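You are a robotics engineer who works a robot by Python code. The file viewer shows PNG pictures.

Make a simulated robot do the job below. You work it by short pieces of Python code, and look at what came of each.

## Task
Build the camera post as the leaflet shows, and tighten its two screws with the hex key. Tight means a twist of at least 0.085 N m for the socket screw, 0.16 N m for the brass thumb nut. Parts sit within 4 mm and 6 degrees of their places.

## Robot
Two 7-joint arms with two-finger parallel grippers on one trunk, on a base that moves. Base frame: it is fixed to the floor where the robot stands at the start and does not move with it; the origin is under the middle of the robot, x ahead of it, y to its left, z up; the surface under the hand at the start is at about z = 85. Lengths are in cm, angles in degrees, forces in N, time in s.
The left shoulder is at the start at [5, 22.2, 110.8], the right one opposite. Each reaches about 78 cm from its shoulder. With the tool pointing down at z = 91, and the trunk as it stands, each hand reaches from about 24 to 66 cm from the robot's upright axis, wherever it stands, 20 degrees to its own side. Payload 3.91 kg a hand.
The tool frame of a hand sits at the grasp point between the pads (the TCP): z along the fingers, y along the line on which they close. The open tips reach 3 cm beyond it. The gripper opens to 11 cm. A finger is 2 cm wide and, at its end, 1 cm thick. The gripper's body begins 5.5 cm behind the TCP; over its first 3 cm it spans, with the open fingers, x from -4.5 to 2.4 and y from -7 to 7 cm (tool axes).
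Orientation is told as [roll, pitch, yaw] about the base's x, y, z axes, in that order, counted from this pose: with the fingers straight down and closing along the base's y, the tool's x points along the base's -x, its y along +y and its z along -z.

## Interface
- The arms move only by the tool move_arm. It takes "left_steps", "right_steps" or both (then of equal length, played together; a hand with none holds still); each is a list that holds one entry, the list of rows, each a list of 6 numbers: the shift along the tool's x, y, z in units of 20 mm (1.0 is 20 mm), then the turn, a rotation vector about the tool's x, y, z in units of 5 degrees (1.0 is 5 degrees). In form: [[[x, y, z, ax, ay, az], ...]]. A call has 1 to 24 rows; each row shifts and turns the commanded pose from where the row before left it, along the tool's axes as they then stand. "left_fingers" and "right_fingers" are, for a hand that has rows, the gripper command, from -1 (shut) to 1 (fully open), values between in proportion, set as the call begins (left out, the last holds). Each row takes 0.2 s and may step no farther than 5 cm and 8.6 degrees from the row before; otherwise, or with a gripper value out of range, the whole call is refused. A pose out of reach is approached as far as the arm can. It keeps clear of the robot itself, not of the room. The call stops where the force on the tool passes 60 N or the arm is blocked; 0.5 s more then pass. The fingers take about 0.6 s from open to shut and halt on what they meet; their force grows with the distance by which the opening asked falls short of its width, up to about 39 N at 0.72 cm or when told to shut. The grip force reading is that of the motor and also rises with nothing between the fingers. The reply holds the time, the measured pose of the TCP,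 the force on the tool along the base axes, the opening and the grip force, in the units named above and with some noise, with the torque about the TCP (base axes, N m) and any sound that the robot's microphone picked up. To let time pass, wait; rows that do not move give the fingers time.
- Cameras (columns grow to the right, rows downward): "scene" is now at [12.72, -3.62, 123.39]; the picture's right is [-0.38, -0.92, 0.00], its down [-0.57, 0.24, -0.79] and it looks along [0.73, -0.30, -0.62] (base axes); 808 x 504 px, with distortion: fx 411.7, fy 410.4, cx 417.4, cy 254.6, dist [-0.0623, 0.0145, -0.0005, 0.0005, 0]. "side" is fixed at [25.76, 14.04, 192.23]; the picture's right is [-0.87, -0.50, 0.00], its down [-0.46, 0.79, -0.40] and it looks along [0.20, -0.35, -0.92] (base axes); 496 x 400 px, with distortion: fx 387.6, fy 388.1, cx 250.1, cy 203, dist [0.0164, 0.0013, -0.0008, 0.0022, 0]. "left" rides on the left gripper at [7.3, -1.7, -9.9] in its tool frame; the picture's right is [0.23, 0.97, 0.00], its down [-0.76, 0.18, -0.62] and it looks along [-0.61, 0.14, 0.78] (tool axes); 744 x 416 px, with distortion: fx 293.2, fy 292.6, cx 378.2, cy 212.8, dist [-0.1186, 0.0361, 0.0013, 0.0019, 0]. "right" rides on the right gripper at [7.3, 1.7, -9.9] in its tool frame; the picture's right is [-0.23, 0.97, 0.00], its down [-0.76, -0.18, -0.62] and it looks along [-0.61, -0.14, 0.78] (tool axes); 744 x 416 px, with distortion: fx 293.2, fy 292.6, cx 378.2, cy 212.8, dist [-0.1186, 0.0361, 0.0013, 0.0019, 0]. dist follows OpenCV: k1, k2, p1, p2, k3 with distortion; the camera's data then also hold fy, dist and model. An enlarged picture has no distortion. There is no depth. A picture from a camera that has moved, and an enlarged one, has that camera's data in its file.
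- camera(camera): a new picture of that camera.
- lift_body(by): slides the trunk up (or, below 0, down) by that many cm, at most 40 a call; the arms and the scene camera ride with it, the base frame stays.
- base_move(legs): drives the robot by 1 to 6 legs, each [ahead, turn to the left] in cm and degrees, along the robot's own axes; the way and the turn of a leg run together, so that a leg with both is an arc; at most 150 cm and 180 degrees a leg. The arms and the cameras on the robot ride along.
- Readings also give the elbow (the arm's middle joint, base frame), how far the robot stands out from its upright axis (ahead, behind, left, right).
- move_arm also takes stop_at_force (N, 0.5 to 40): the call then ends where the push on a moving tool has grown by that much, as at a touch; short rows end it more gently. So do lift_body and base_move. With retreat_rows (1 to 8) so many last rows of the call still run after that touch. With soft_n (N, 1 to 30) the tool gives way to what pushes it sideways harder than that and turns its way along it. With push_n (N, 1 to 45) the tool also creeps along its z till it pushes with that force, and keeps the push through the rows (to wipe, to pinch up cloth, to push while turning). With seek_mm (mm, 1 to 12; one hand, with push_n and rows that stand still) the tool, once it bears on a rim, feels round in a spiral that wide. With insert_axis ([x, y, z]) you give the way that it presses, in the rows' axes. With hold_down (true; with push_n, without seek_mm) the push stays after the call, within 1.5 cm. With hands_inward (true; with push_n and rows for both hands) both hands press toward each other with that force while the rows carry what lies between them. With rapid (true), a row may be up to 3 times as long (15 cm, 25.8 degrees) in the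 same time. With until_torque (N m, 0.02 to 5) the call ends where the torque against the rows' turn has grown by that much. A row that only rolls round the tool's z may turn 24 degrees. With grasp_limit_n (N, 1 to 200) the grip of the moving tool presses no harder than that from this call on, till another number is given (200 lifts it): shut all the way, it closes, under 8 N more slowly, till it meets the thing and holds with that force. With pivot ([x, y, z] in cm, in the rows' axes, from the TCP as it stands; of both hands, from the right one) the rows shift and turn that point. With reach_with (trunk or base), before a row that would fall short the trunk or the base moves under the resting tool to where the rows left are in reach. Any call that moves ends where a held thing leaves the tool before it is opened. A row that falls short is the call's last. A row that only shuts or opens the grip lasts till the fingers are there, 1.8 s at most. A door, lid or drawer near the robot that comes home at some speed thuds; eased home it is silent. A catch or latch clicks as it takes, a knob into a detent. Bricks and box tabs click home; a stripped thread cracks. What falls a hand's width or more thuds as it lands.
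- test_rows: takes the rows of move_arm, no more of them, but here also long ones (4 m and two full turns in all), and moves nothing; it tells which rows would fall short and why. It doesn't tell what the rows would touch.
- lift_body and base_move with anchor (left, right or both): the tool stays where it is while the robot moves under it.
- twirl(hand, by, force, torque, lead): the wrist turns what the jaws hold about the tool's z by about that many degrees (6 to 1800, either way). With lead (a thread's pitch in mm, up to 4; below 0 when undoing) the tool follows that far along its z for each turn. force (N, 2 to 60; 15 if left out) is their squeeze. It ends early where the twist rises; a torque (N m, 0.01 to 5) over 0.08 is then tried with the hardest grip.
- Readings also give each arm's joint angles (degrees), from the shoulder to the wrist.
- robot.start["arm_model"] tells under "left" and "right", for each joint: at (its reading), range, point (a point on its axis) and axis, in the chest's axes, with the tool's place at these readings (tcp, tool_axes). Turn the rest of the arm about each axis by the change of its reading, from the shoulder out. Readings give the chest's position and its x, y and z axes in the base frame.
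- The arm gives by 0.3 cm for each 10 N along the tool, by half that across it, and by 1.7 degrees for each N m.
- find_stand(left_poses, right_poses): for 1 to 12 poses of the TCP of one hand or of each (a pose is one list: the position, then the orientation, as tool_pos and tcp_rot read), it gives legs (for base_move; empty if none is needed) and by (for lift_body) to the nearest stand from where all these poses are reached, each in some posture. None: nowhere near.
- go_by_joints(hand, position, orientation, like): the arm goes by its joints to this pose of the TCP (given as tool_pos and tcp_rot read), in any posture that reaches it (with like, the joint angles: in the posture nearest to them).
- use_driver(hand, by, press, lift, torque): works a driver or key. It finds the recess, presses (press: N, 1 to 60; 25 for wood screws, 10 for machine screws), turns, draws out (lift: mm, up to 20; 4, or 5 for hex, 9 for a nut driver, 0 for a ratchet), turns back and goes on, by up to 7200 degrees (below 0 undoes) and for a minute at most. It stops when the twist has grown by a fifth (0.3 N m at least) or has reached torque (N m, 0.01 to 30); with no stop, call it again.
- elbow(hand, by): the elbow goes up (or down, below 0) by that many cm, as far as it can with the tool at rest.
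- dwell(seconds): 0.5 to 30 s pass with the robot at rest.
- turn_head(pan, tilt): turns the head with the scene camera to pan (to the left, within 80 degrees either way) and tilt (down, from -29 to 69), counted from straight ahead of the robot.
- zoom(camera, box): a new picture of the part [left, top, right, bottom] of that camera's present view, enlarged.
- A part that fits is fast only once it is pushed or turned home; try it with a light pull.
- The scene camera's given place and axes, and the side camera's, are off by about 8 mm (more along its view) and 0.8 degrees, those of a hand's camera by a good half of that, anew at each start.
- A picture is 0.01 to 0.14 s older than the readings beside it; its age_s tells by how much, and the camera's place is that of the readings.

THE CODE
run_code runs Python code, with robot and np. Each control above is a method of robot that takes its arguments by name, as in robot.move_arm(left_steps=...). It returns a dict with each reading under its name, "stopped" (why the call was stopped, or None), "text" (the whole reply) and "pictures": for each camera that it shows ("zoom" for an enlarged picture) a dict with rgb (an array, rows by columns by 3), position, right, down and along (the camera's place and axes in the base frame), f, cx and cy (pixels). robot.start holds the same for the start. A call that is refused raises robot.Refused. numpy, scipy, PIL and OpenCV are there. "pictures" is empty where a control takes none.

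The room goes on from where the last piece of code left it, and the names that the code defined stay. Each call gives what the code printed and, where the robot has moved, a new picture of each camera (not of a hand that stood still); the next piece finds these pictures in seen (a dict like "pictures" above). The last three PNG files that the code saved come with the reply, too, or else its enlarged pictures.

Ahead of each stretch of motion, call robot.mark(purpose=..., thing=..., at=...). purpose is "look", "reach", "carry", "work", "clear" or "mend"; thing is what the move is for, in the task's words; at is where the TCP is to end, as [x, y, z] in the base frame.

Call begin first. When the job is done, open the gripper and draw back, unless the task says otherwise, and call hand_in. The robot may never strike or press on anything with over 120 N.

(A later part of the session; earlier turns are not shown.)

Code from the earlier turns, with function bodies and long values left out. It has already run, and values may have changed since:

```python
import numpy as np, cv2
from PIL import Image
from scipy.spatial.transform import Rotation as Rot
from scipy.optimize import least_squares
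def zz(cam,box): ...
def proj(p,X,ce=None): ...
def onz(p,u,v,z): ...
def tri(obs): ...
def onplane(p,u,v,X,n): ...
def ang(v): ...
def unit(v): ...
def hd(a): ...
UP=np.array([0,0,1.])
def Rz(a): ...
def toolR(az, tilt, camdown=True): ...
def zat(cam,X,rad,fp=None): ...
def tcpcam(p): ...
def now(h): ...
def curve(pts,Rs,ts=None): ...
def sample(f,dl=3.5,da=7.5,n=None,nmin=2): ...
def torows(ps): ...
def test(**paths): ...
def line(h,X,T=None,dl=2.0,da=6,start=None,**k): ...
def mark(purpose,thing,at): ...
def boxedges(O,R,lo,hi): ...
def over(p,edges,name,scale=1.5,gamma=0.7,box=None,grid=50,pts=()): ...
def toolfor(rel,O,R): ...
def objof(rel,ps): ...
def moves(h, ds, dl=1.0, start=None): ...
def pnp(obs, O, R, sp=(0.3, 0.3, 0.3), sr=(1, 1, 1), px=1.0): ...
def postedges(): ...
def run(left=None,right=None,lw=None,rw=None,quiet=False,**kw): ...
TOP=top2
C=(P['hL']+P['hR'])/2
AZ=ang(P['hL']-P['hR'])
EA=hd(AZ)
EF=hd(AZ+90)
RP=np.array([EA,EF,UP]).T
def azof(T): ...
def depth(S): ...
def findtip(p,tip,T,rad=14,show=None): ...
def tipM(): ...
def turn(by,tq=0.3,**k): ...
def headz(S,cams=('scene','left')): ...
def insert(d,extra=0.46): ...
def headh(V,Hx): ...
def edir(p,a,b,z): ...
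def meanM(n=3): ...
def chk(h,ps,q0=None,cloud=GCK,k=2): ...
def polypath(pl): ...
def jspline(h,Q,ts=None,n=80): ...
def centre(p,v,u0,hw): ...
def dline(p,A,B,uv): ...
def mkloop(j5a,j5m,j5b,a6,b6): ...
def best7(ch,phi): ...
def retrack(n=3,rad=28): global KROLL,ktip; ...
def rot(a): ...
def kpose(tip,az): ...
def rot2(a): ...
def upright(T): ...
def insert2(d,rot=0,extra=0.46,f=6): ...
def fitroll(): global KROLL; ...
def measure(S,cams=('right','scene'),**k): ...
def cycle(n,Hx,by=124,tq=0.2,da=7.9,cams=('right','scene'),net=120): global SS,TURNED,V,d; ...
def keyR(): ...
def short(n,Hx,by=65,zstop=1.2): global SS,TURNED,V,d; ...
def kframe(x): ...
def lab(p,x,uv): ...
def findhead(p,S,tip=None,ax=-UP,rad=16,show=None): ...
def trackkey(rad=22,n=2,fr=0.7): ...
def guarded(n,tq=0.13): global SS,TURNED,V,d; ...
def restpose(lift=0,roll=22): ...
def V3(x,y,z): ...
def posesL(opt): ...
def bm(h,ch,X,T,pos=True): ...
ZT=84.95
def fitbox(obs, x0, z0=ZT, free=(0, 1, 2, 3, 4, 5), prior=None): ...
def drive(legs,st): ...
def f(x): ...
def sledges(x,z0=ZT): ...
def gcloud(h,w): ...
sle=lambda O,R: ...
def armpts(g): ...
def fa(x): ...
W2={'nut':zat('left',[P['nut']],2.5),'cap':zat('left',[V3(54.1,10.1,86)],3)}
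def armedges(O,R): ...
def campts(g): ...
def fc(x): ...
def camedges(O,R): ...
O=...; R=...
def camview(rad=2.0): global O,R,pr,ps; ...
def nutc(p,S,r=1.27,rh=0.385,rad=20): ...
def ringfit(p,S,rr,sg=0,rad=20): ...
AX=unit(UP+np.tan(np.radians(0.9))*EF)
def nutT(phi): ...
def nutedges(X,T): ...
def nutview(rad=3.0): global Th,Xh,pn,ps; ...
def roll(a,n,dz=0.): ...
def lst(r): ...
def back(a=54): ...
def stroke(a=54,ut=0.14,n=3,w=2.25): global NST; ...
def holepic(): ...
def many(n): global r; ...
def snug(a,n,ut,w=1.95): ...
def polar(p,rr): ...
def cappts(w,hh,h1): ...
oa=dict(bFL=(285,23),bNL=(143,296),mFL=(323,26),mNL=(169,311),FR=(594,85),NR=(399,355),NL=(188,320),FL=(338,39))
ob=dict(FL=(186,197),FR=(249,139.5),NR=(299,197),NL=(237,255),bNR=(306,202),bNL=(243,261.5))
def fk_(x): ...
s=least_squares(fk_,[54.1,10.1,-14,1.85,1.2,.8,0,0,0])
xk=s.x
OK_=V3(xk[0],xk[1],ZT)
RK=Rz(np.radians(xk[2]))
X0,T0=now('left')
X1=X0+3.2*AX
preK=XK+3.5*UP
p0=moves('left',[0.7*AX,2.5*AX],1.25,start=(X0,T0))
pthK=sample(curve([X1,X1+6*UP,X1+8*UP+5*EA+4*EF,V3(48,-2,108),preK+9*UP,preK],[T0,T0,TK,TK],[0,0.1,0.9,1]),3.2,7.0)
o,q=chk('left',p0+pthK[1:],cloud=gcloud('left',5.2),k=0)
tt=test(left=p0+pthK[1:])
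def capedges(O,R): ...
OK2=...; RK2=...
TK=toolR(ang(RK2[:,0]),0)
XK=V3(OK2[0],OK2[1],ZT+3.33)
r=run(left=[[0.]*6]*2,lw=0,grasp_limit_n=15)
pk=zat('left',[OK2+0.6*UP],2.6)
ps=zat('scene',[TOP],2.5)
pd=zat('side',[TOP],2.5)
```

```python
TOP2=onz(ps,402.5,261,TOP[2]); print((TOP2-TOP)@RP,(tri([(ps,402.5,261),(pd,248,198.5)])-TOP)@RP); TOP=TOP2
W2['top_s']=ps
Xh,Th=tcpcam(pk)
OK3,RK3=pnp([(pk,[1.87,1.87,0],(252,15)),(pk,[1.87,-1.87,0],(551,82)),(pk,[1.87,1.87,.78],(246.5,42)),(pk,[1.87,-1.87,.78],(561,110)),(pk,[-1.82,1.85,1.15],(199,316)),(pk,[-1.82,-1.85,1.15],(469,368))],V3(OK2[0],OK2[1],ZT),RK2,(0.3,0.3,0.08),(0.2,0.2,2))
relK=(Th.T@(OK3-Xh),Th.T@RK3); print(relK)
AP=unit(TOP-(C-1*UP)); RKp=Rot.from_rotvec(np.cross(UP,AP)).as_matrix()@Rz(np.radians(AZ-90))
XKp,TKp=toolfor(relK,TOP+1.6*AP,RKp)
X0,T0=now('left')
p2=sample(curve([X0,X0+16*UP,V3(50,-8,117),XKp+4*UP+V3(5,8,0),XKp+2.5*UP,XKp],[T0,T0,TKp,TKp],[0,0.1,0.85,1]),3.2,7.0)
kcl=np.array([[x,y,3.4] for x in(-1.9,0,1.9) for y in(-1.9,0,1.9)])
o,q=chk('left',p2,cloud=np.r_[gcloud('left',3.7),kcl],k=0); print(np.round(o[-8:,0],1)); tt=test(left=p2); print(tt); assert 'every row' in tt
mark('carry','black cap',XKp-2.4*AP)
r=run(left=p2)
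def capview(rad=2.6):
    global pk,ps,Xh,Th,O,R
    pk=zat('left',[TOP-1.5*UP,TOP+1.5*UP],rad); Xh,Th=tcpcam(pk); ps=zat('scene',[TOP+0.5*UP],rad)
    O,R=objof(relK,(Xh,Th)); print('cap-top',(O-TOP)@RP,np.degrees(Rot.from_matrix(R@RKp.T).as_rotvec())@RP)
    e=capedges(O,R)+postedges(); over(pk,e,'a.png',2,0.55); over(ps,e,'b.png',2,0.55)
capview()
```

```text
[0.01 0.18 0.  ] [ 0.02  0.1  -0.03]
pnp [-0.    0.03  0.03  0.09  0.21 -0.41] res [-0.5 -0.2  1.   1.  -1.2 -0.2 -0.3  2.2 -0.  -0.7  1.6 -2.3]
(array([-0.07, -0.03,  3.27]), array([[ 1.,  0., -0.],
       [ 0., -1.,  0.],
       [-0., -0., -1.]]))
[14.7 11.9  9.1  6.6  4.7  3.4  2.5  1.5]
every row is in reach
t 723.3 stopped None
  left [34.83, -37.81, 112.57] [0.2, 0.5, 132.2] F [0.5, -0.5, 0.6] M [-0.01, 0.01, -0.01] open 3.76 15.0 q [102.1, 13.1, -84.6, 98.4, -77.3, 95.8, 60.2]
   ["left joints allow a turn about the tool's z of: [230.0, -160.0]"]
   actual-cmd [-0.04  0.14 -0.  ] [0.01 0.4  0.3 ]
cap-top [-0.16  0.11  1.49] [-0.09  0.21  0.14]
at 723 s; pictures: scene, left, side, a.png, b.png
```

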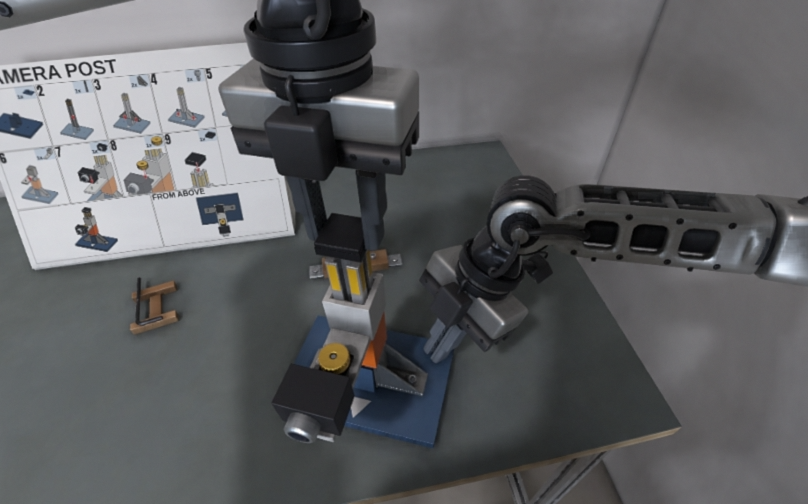

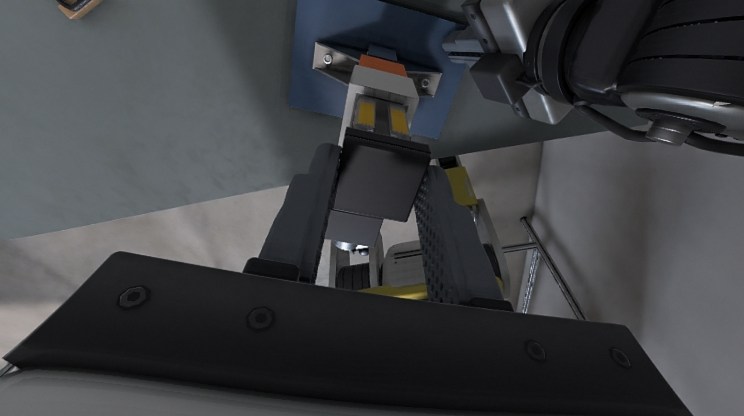

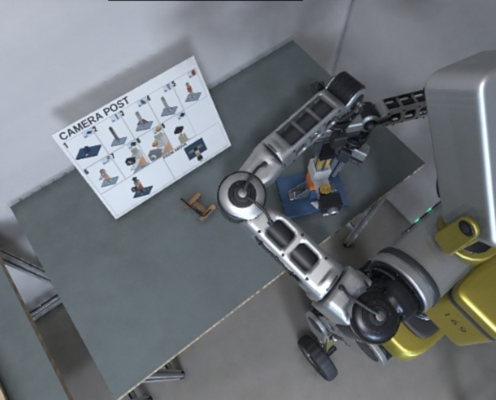

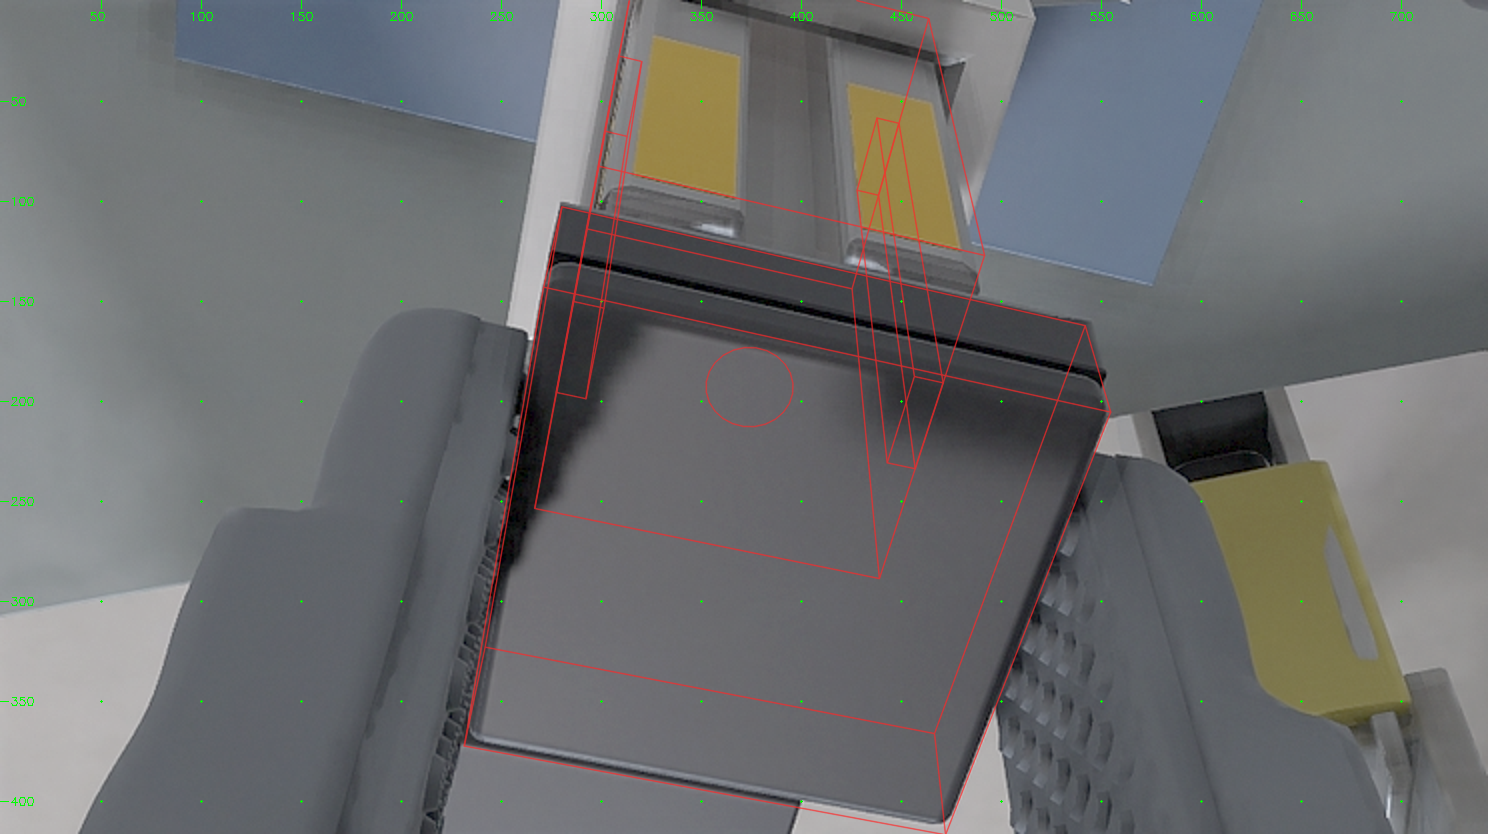

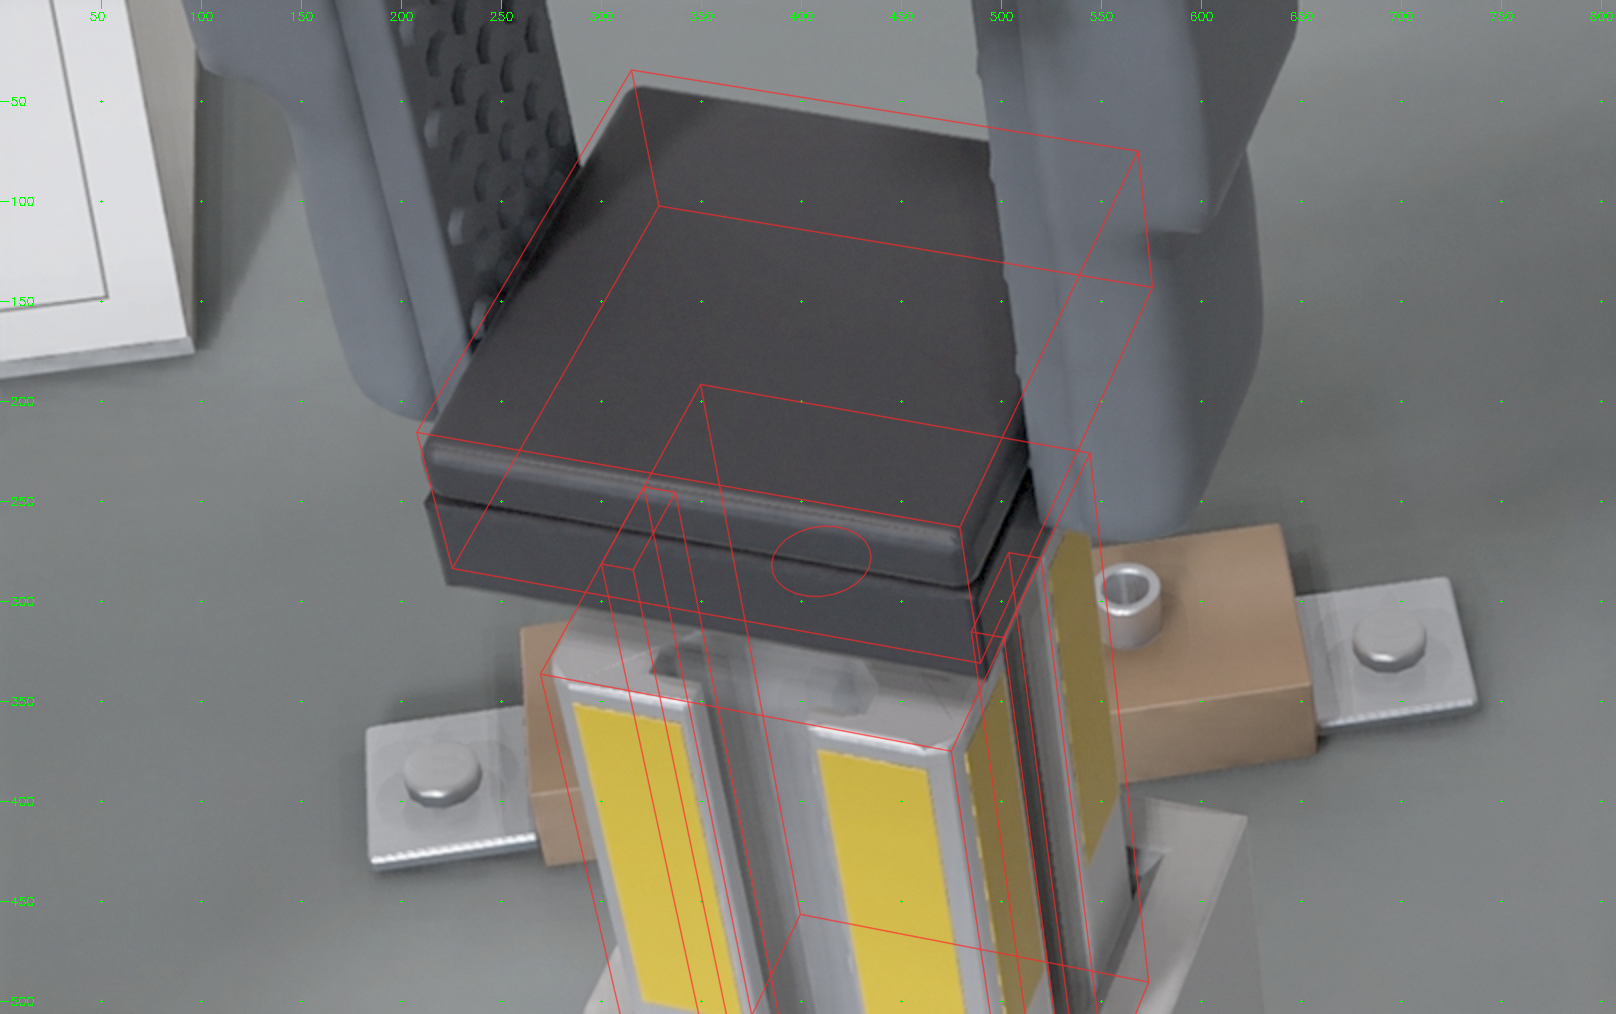

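```python
RPp=Rot.from_rotvec(np.cross(UP,AP)).as_matrix()@RP
def capfit(lh,ls,ch,cs,g0=(0.45,1.27,1.87,0.78),sg=(0.1,0.1,0.03,0.05),dl=0.3):
    def f(x):
        a,b,w,h1=x[8:12]; Tp=TOP+RP@x[0:3]; Rp=RPp@Rz(np.radians(x[3])); Oc=Tp+RPp@x[4:7]; Rc=Rp@Rz(np.radians(x[7])); res=[]
        for p_,y,L,Cc,sh in((pk,-1,lh,ch,x[12:14]),(ps,1,ls,cs,x[14:16])):
            for xx,uv in zip((b,a,-a,-b),L):
                if uv: res.append(proj(p_,Tp+Rp@[xx,1.5*y,-dl])+sh-uv)
            for (xx,zz_),uv in zip(((w,0),(-w,0),(w,h1),(-w,h1)),Cc):
                if uv: res.append(proj(p_,Oc+Rc@[xx,w*y,zz_])+sh-uv)
        return np.r_[np.concatenate(res),x[0:3]/0.1,x[3]/1,(x[8:12]-g0)/sg,x[12:16]/6]
    s=least_squares(f,np.r_[0,0,0,0,0,0,1,0,g0,0,0,0,0]); print(np.round(s.x,3),np.round(s.fun[:-12],1)); return s.x
xf=capfit([(316,86),(368,98),(431,113.5),(480,124)],[(285,351),(341,361),(407.5,374),(463,384)],[(280,100),(545,160),(275.5,125),(552,186)],[(223,291),(492,339),(212,251),(487,298)])
# depth of the labels' top edge under the post top, from the earlier picture
for uv in[(278.5,331),(333,342),(400.5,355),(456.5,365)]: print((onplane(W2['top_s'],*uv,TOP+1.5*EF,EF)-TOP)@RP)
```

```text
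[-0.03  0.05  0.06 -0.06 -0.14  0.08  1.28  0.43  0.49  1.3   1.89  0.78  1.29  2.54 -1.06 -3.26] [-0.1  0.1 -0.1  0.2 -0.6 -0.8  0.6  0.4  0.2  1.3 -0.2 -0.  -0.5 -0.4  0.6 -0.8  0.8 -0.2 -0.7  0.1  0.  -0.2  0.   0.3 -0.   0.2  0.2  0.4  0.4 -0.9 -0.7
  0.4]
[ 1.29  1.5  -0.22]
[ 0.49  1.5  -0.23]
[-0.5   1.5  -0.24]
[-1.32  1.5  -0.23]
at 723 s; pictures: none, as the robot has not moved
```

```python
Xn=Xh+0.14*EA-0.08*EF-1.1*AP; Tn=Rz(np.radians(-0.4))@Th
r=run(left=sample(curve([Xh,Xn+0.5*UP,Xn],[Th,Tn]),0.25,1,n=5),stop_at_force=3)
capview()
```

```text
t 724.8 stopped None
  left [35.19, -37.77, 111.49] [0.2, 0.5, 131.6] F [-0.9, 0.3, 0.6] M [-0.03, 0.02, -0.03] open 3.76 14.9 q [101.1, 13.5, -85.3, 98.8, -78.4, 95.0, 59.5]
   ["left joints allow a turn about the tool's z of: [230.0, -160.0]"]
   actual-cmd [ 0.18 -0.1   0.19] [-0.03  0.35  0.29]
cap-top [ 0.21 -0.23  0.58] [-0.13  0.17 -0.27]
at 725 s; pictures: scene, left, side, a.png, b.png
```

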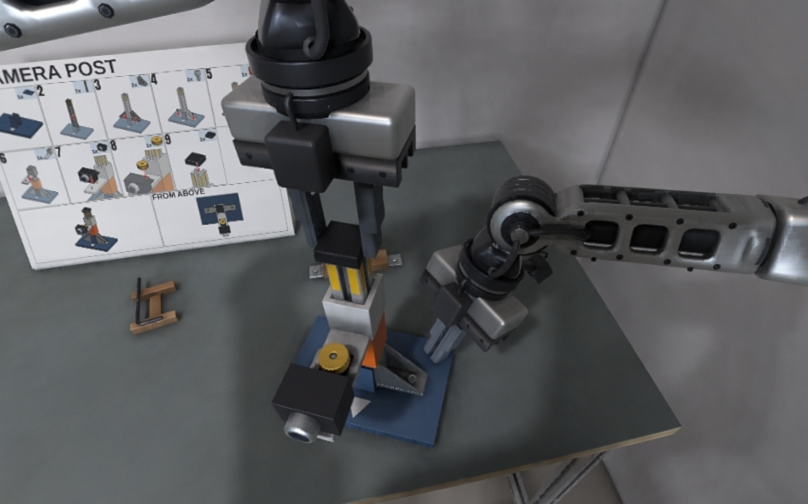

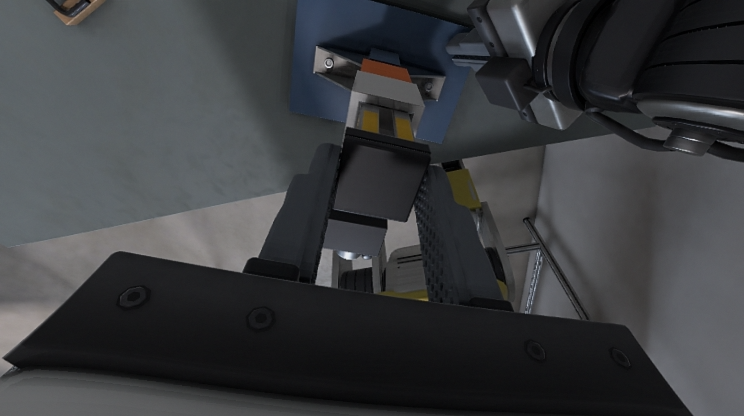

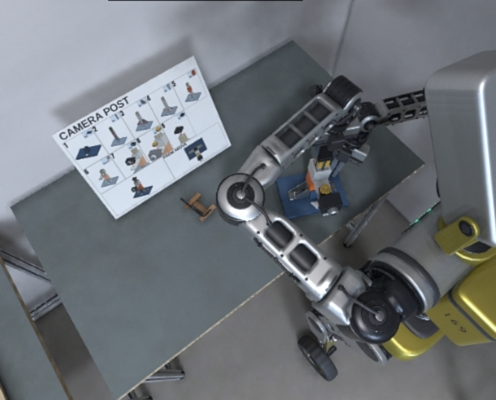

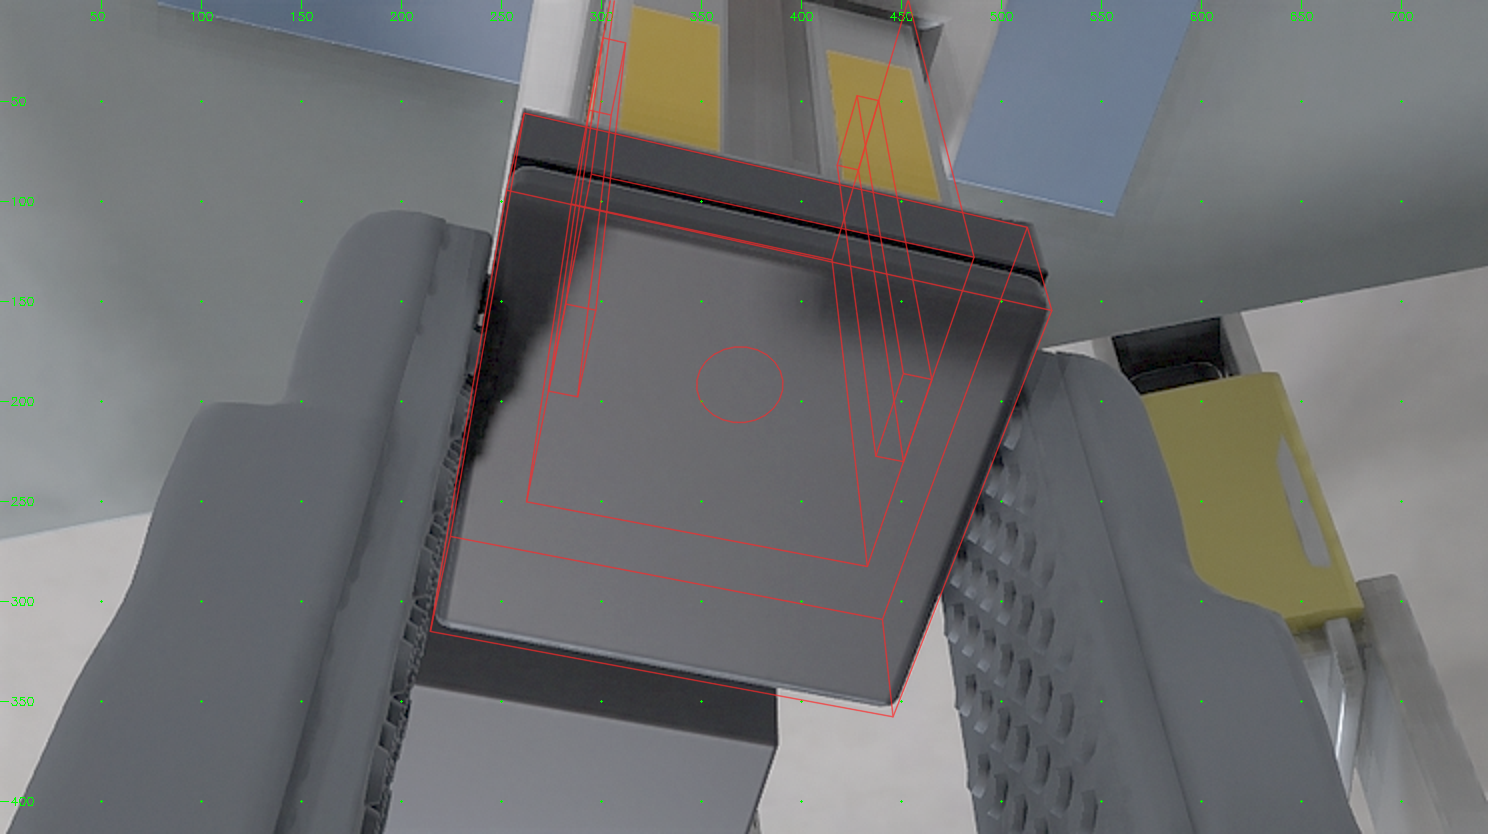

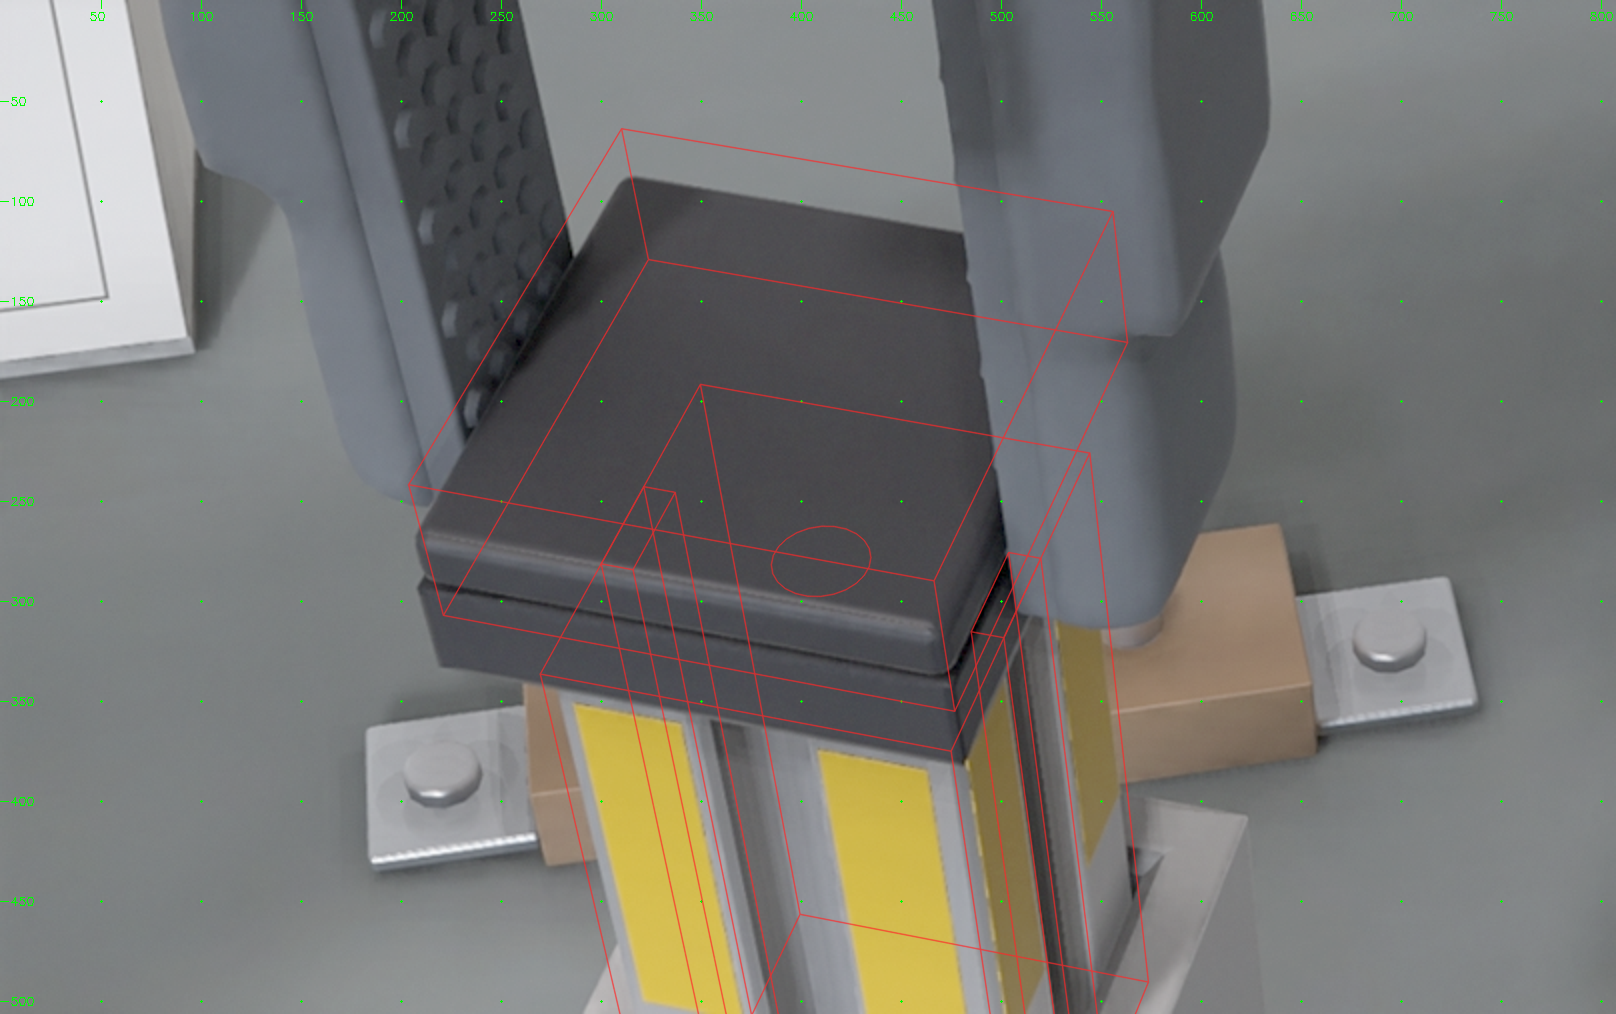

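```python
for uv in[(314,481),(363,491)]: print((onplane(W2['top_s'],*uv,TOP+1.5*EF,EF)-TOP)@RP)
DB=-((onplane(W2['top_s'],363,491,TOP+1.5*EF,EF)-TOP)@RP)[2]
def capfit(lh,ls,ch,cs,dh,g0=(0.49,1.30,1.89,0.78),sg=(0.01,0.01,0.01,0.02)):
    def f(x):
        a,b,w,h1=x[8:12]; Tp=TOP+RP@x[0:3]; Rp=RPp@Rz(np.radians(x[3])); Oc=Tp+RPp@x[4:7]; Rc=Rp@Rz(np.radians(x[7])); res=[]
        for p_,y,L,Cc,sh,dl in((pk,-1,lh,ch,x[12:14],dh),(ps,1,ls,cs,x[14:16],0.23)):
            for xx,uv in zip((b,a,-a,-b),L):
                if uv: res.append(proj(p_,Tp+Rp@[xx,1.5*y,-dl])+sh-uv)
            for (xx,zz_),uv in zip(((w,0),(-w,0),(w,h1),(-w,h1)),Cc):
                if uv: res.append(proj(p_,Oc+Rc@[xx,w*y,zz_])+sh-uv)
        return np.r_[np.concatenate(res),x[0:3]/0.1,x[3]/1,(x[8:12]-g0)/sg,x[12:16]/6]
    s=least_squares(f,np.r_[0,0,0,0,0,0,1,0,g0,0,0,0,0]); print(np.round(s.x,3),np.round(s.fun[:-12],1)); return s.x
xf=capfit([(315.5,2),(359,12),(412.5,25),(454.5,34.5)],[(285,351),(341,361),(407.5,374),(463,384)],[(261,54),(515,111),(257.5,77.5),(523,135)],[(220,332),(481,382),(208.5,293),(476,342)],DB)
```

```text
[ 1.27  1.5  -3.47]
[ 0.5   1.5  -3.48]
[ 0.01 -0.06  0.01  0.01  0.12 -0.03  0.35 -0.13  0.49  1.3   1.9   0.78 -1.17 -3.29 -0.7   4.13] [-0.   0.2  0.4  0.4 -0.4 -0.5  0.2 -0.1  0.9  0.5 -0.1 -0.2 -0.5 -0.4 -0.5  0.2  0.7 -0.1 -0.7  0.2 -0.1 -0.3  0.   0.2 -0.6  0.2  0.7 -0.3  0.4 -0.4 -0.3
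  0.3]
at 725 s; pictures: none, as the robot has not moved
```

```python
r=run(left=moves('left',[-0.09*EA+0.02*EF-0.2*AP,-1.3*AP],0.13),stop_at_force=6)
capview()
```

```text
t 727.9 stopped stopped in row 12 (left hand): the force on the tool changed by as much as was asked; the commanded pose now lies on the row's line, as far along as the tool got
  left [35.21, -37.82, 110.32] [0.2, 0.5, 131.6] F [0.0, 0.0, -0.5] M [-0.03, 0.0, 0.0] open 3.76 15.3 q [100.1, 13.5, -86.2, 99.4, -79.6, 94.0, 59.9]
   ["left joints allow a turn about the tool's z of: [230.0, -160.0]", "stopped in row 12 (left hand): the force on the tool changed by as much as was asked; the commanded pose now lies on the row's line, as far along as the tool got"]
cap-top [ 0.03 -0.14 -0.56] [-0.05  0.05 -0.28]
at 728 s; pictures: scene, left, side, a.png, b.png
```

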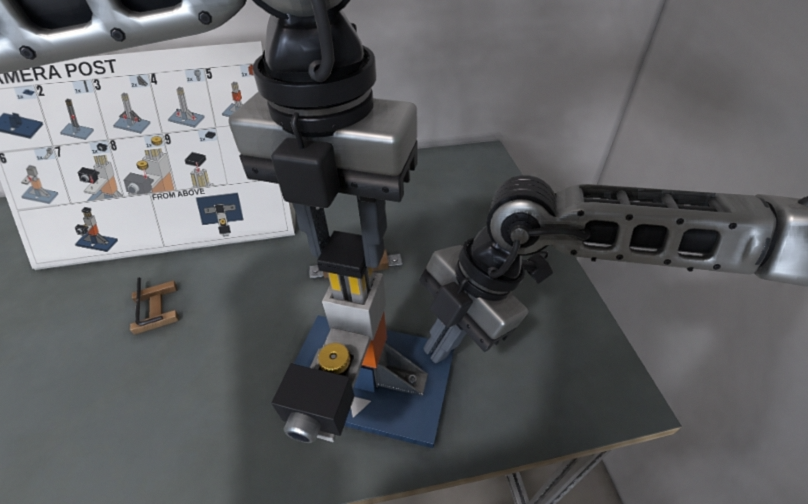

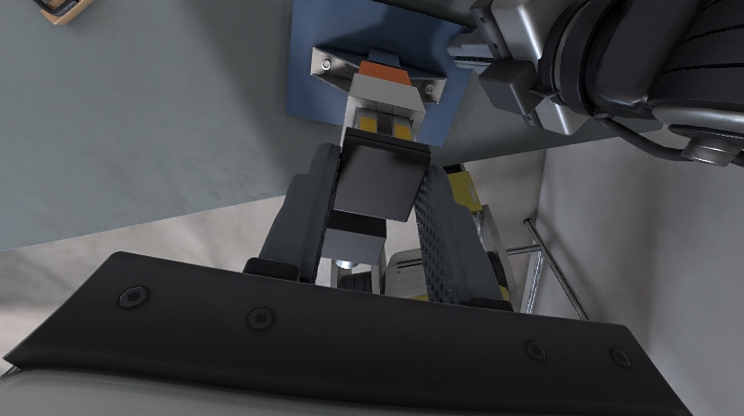

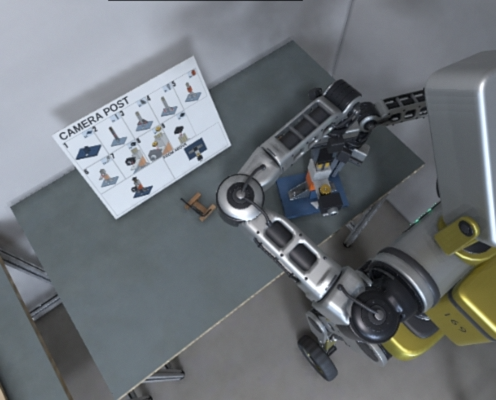

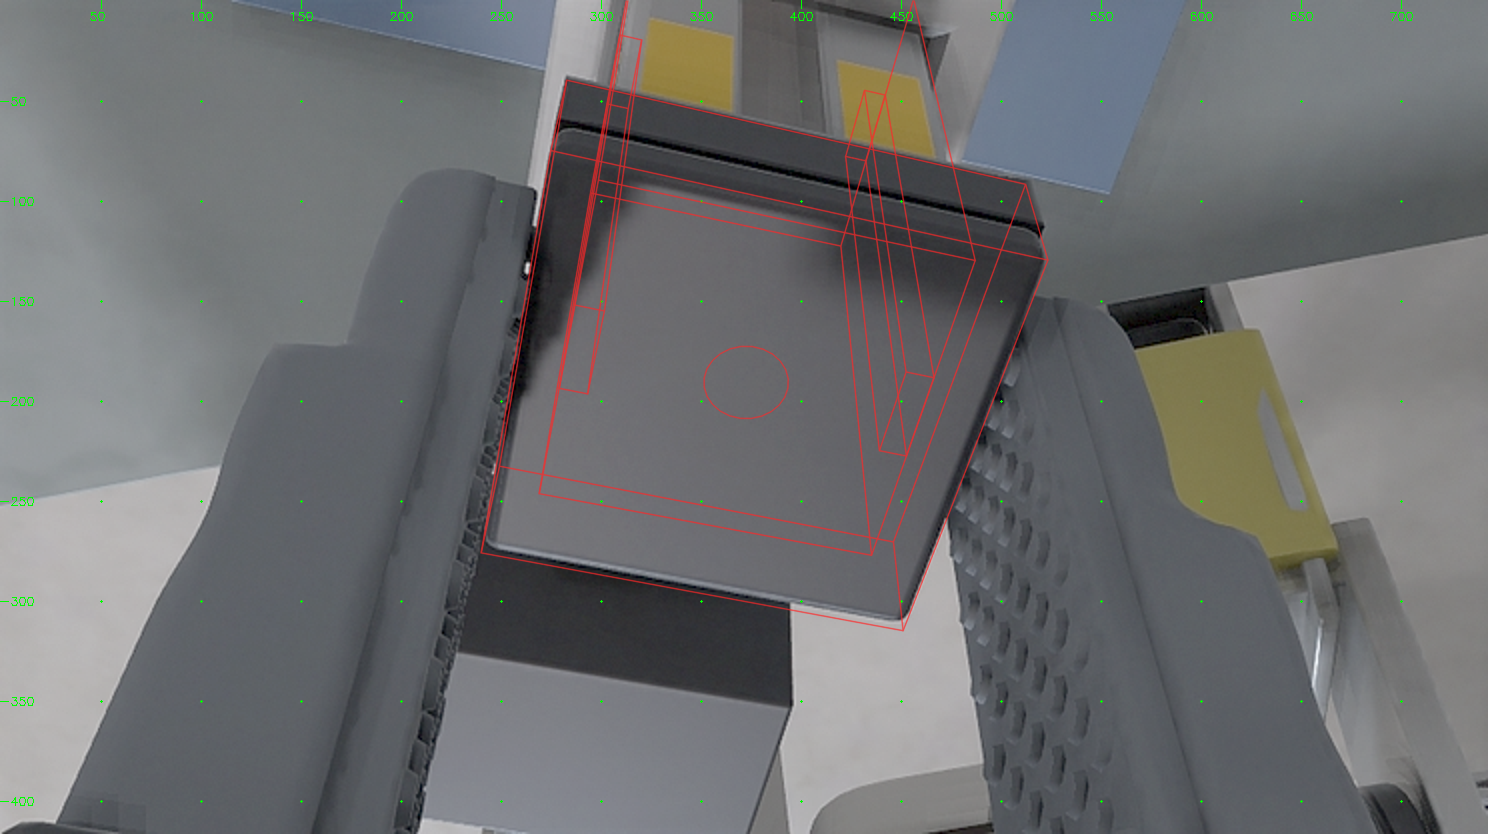

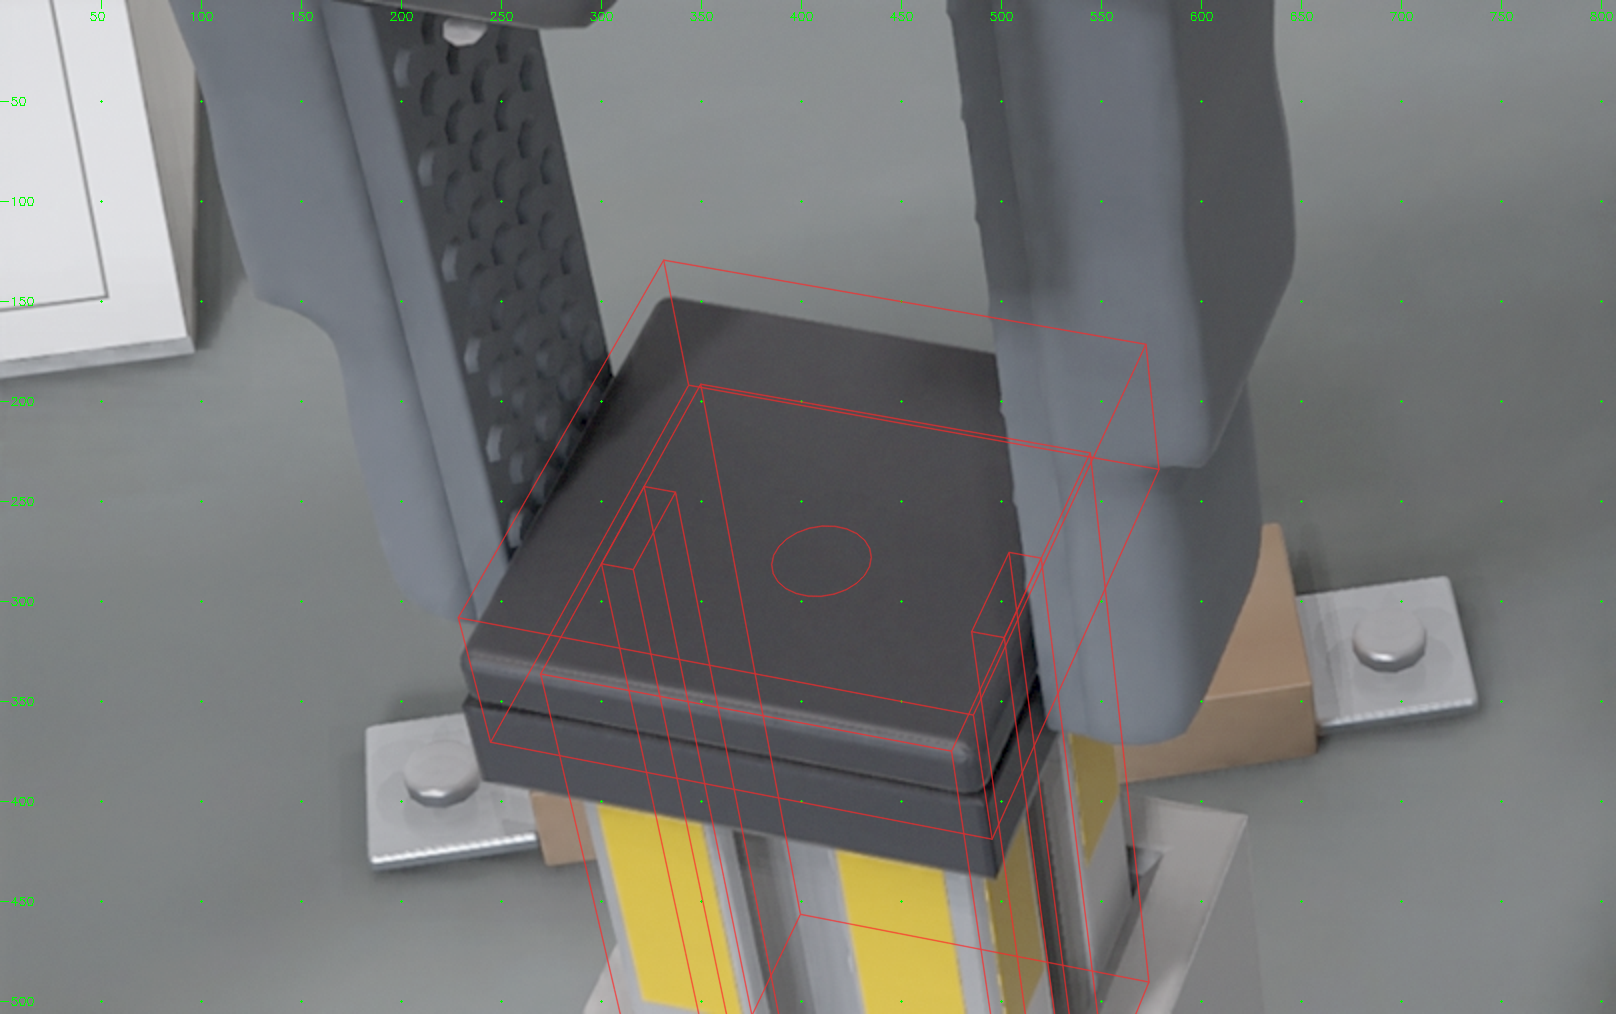

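```python
xf=capfit([(325,8),(366,17.5),(418,29.5),(458.5,39)],[(285,351),(341,361),(407.5,374),(463,384)],[(282.5,37.5),(514,90),(279,59),(521,112)],[(241.5,389),(497,438),(231,352),(492,399)],DB)
X0,T0=now('left'); Xr,Tr=now('right')
XLe=X0+6*UP+16*EA+12*EF
pL=sample(curve([X0,X0+5*UP,X0+7*UP+5*EA+3*EF,XLe],[T0,T0]),2.5,6)
XRe=Xr-9*Tr[:,2]+5*UP+7*hd(255)
pR=sample(curve([Xr,Xr+2.5*UP-2*Tr[:,2],XRe],[Tr,Tr]),2.5,6,n=len(pL)-1)
print(XLe,XRe,len(pL),len(pR)); print(test(left=pL,right=pR))
o,_=chk('left',pL,cloud=gcloud('left',6),k=0); print(np.round(o[:,0],1)); o,_=chk('right',pR,cloud=gcloud('right',5),k=0); print(np.round(o[:,0],1))
```

```text
[-0.01 -0.03 -0.    0.09  0.01 -0.   -0.76 -0.1   0.49  1.3   1.89  0.79  0.39 -0.58 -2.25  1.17] [-0.7  0.1  0.8  0.3 -0.2 -0.1  0.5 -0.3  0.6  0.7  0.  -0.5 -0.6 -0.1 -0.3 -0.2  0.7  0.  -0.7  0.2 -0.1 -0.3 -0.1  0.1 -0.3 -0.1  0.5 -0.1  0.3 -1.  -0.1
  1.2]
[ 38.99 -18.23 116.4 ] [ 29.54 -56.79 103.2 ] 12 12
every row is in reach
[ 2.7  2.7  3.3  4.3  5.1  5.8  6.9  8.5 10.2 12.2 14.2 15.1]
[ 4.6  4.8  5.4  6.2  7.2  8.2  9.3 10.5 11.6 12.8 14.1 14.6]
at 728 s; pictures: scene, side
```

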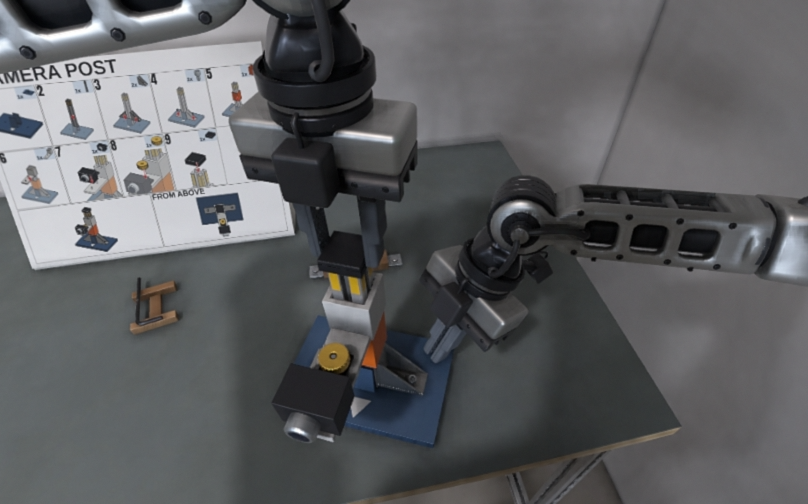

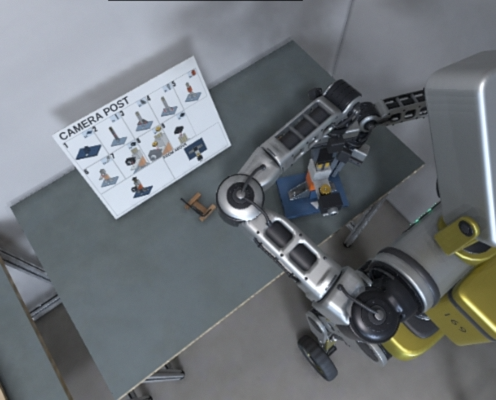

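```python
mark('clear','black cap',XLe)
r=run(left=[[0.]*6]+torows(pL),lw=6.5)
mark('clear','base plate',XRe)
r=run(right=pR[:4],quiet=True)
r=run(right=pR[3:],rw=6.5)
print([l for l in r['text'].split('\n') if 'ound' in l or 'heard' in l or 'press' in l])
f1=zat('scene',[C+RP@[0,4,3],C+RP@[0,8,14],C+22*UP],6); f2=zat('side',[C+RP@[0,3,0],C+RP@[0,8,14],C+22*UP],7); f3=zat('right',[C+RP@[0,3,0],C+RP@[0,8,14]],7)
Image.fromarray(np.asarray(f1['rgb'])).resize((1616,1014),Image.BICUBIC).save('a.png'); Image.fromarray(np.asarray(f2['rgb'])).resize((1240,985),Image.BICUBIC).save('b.png')
z1=zz('scene',[0,30,310,275]); Image.fromarray(np.asarray(z1['rgb'])).resize((z1['rgb'].shape[1]*2,z1['rgb'].shape[0]*2),Image.BICUBIC).save('c.png')
```

```text
t 731.1 stopped None
  left [38.89, -18.12, 116.31] [0.2, 0.6, 131.6] F [-0.7, 0.7, 0.4] M [0.04, -0.03, 0.02] open 6.54 0.1 q [107.2, 52.1, -80.6, 121.5, -68.7, 103.0, 46.1]
   ["left joints allow a turn about the tool's z of: [220.0, -130.0]", 'heard: snap']
   actual-cmd [-0.08  0.22 -0.19] [-0.14  0.06 -0.11]
t 734.0 stopped None
  right [29.59, -56.99, 102.72] [-7.9, -20.7, 96.3] F [-0.5, 0.1, 0.1] M [0.02, 0.02, -0.02] open 6.51 0.1 q [72.6, 63.7, -71.3, 112.4, -79.2, 81.3, 110.2]
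   ["right joints allow a turn about the tool's z of: [60.0, -280.0]"]
   actual-cmd [ 0.14  0.1  -0.47] [-0.2  -0.05 -0.14]
[]
at 734 s; pictures: scene, right, left, side, a.png, b.png, c.png
```

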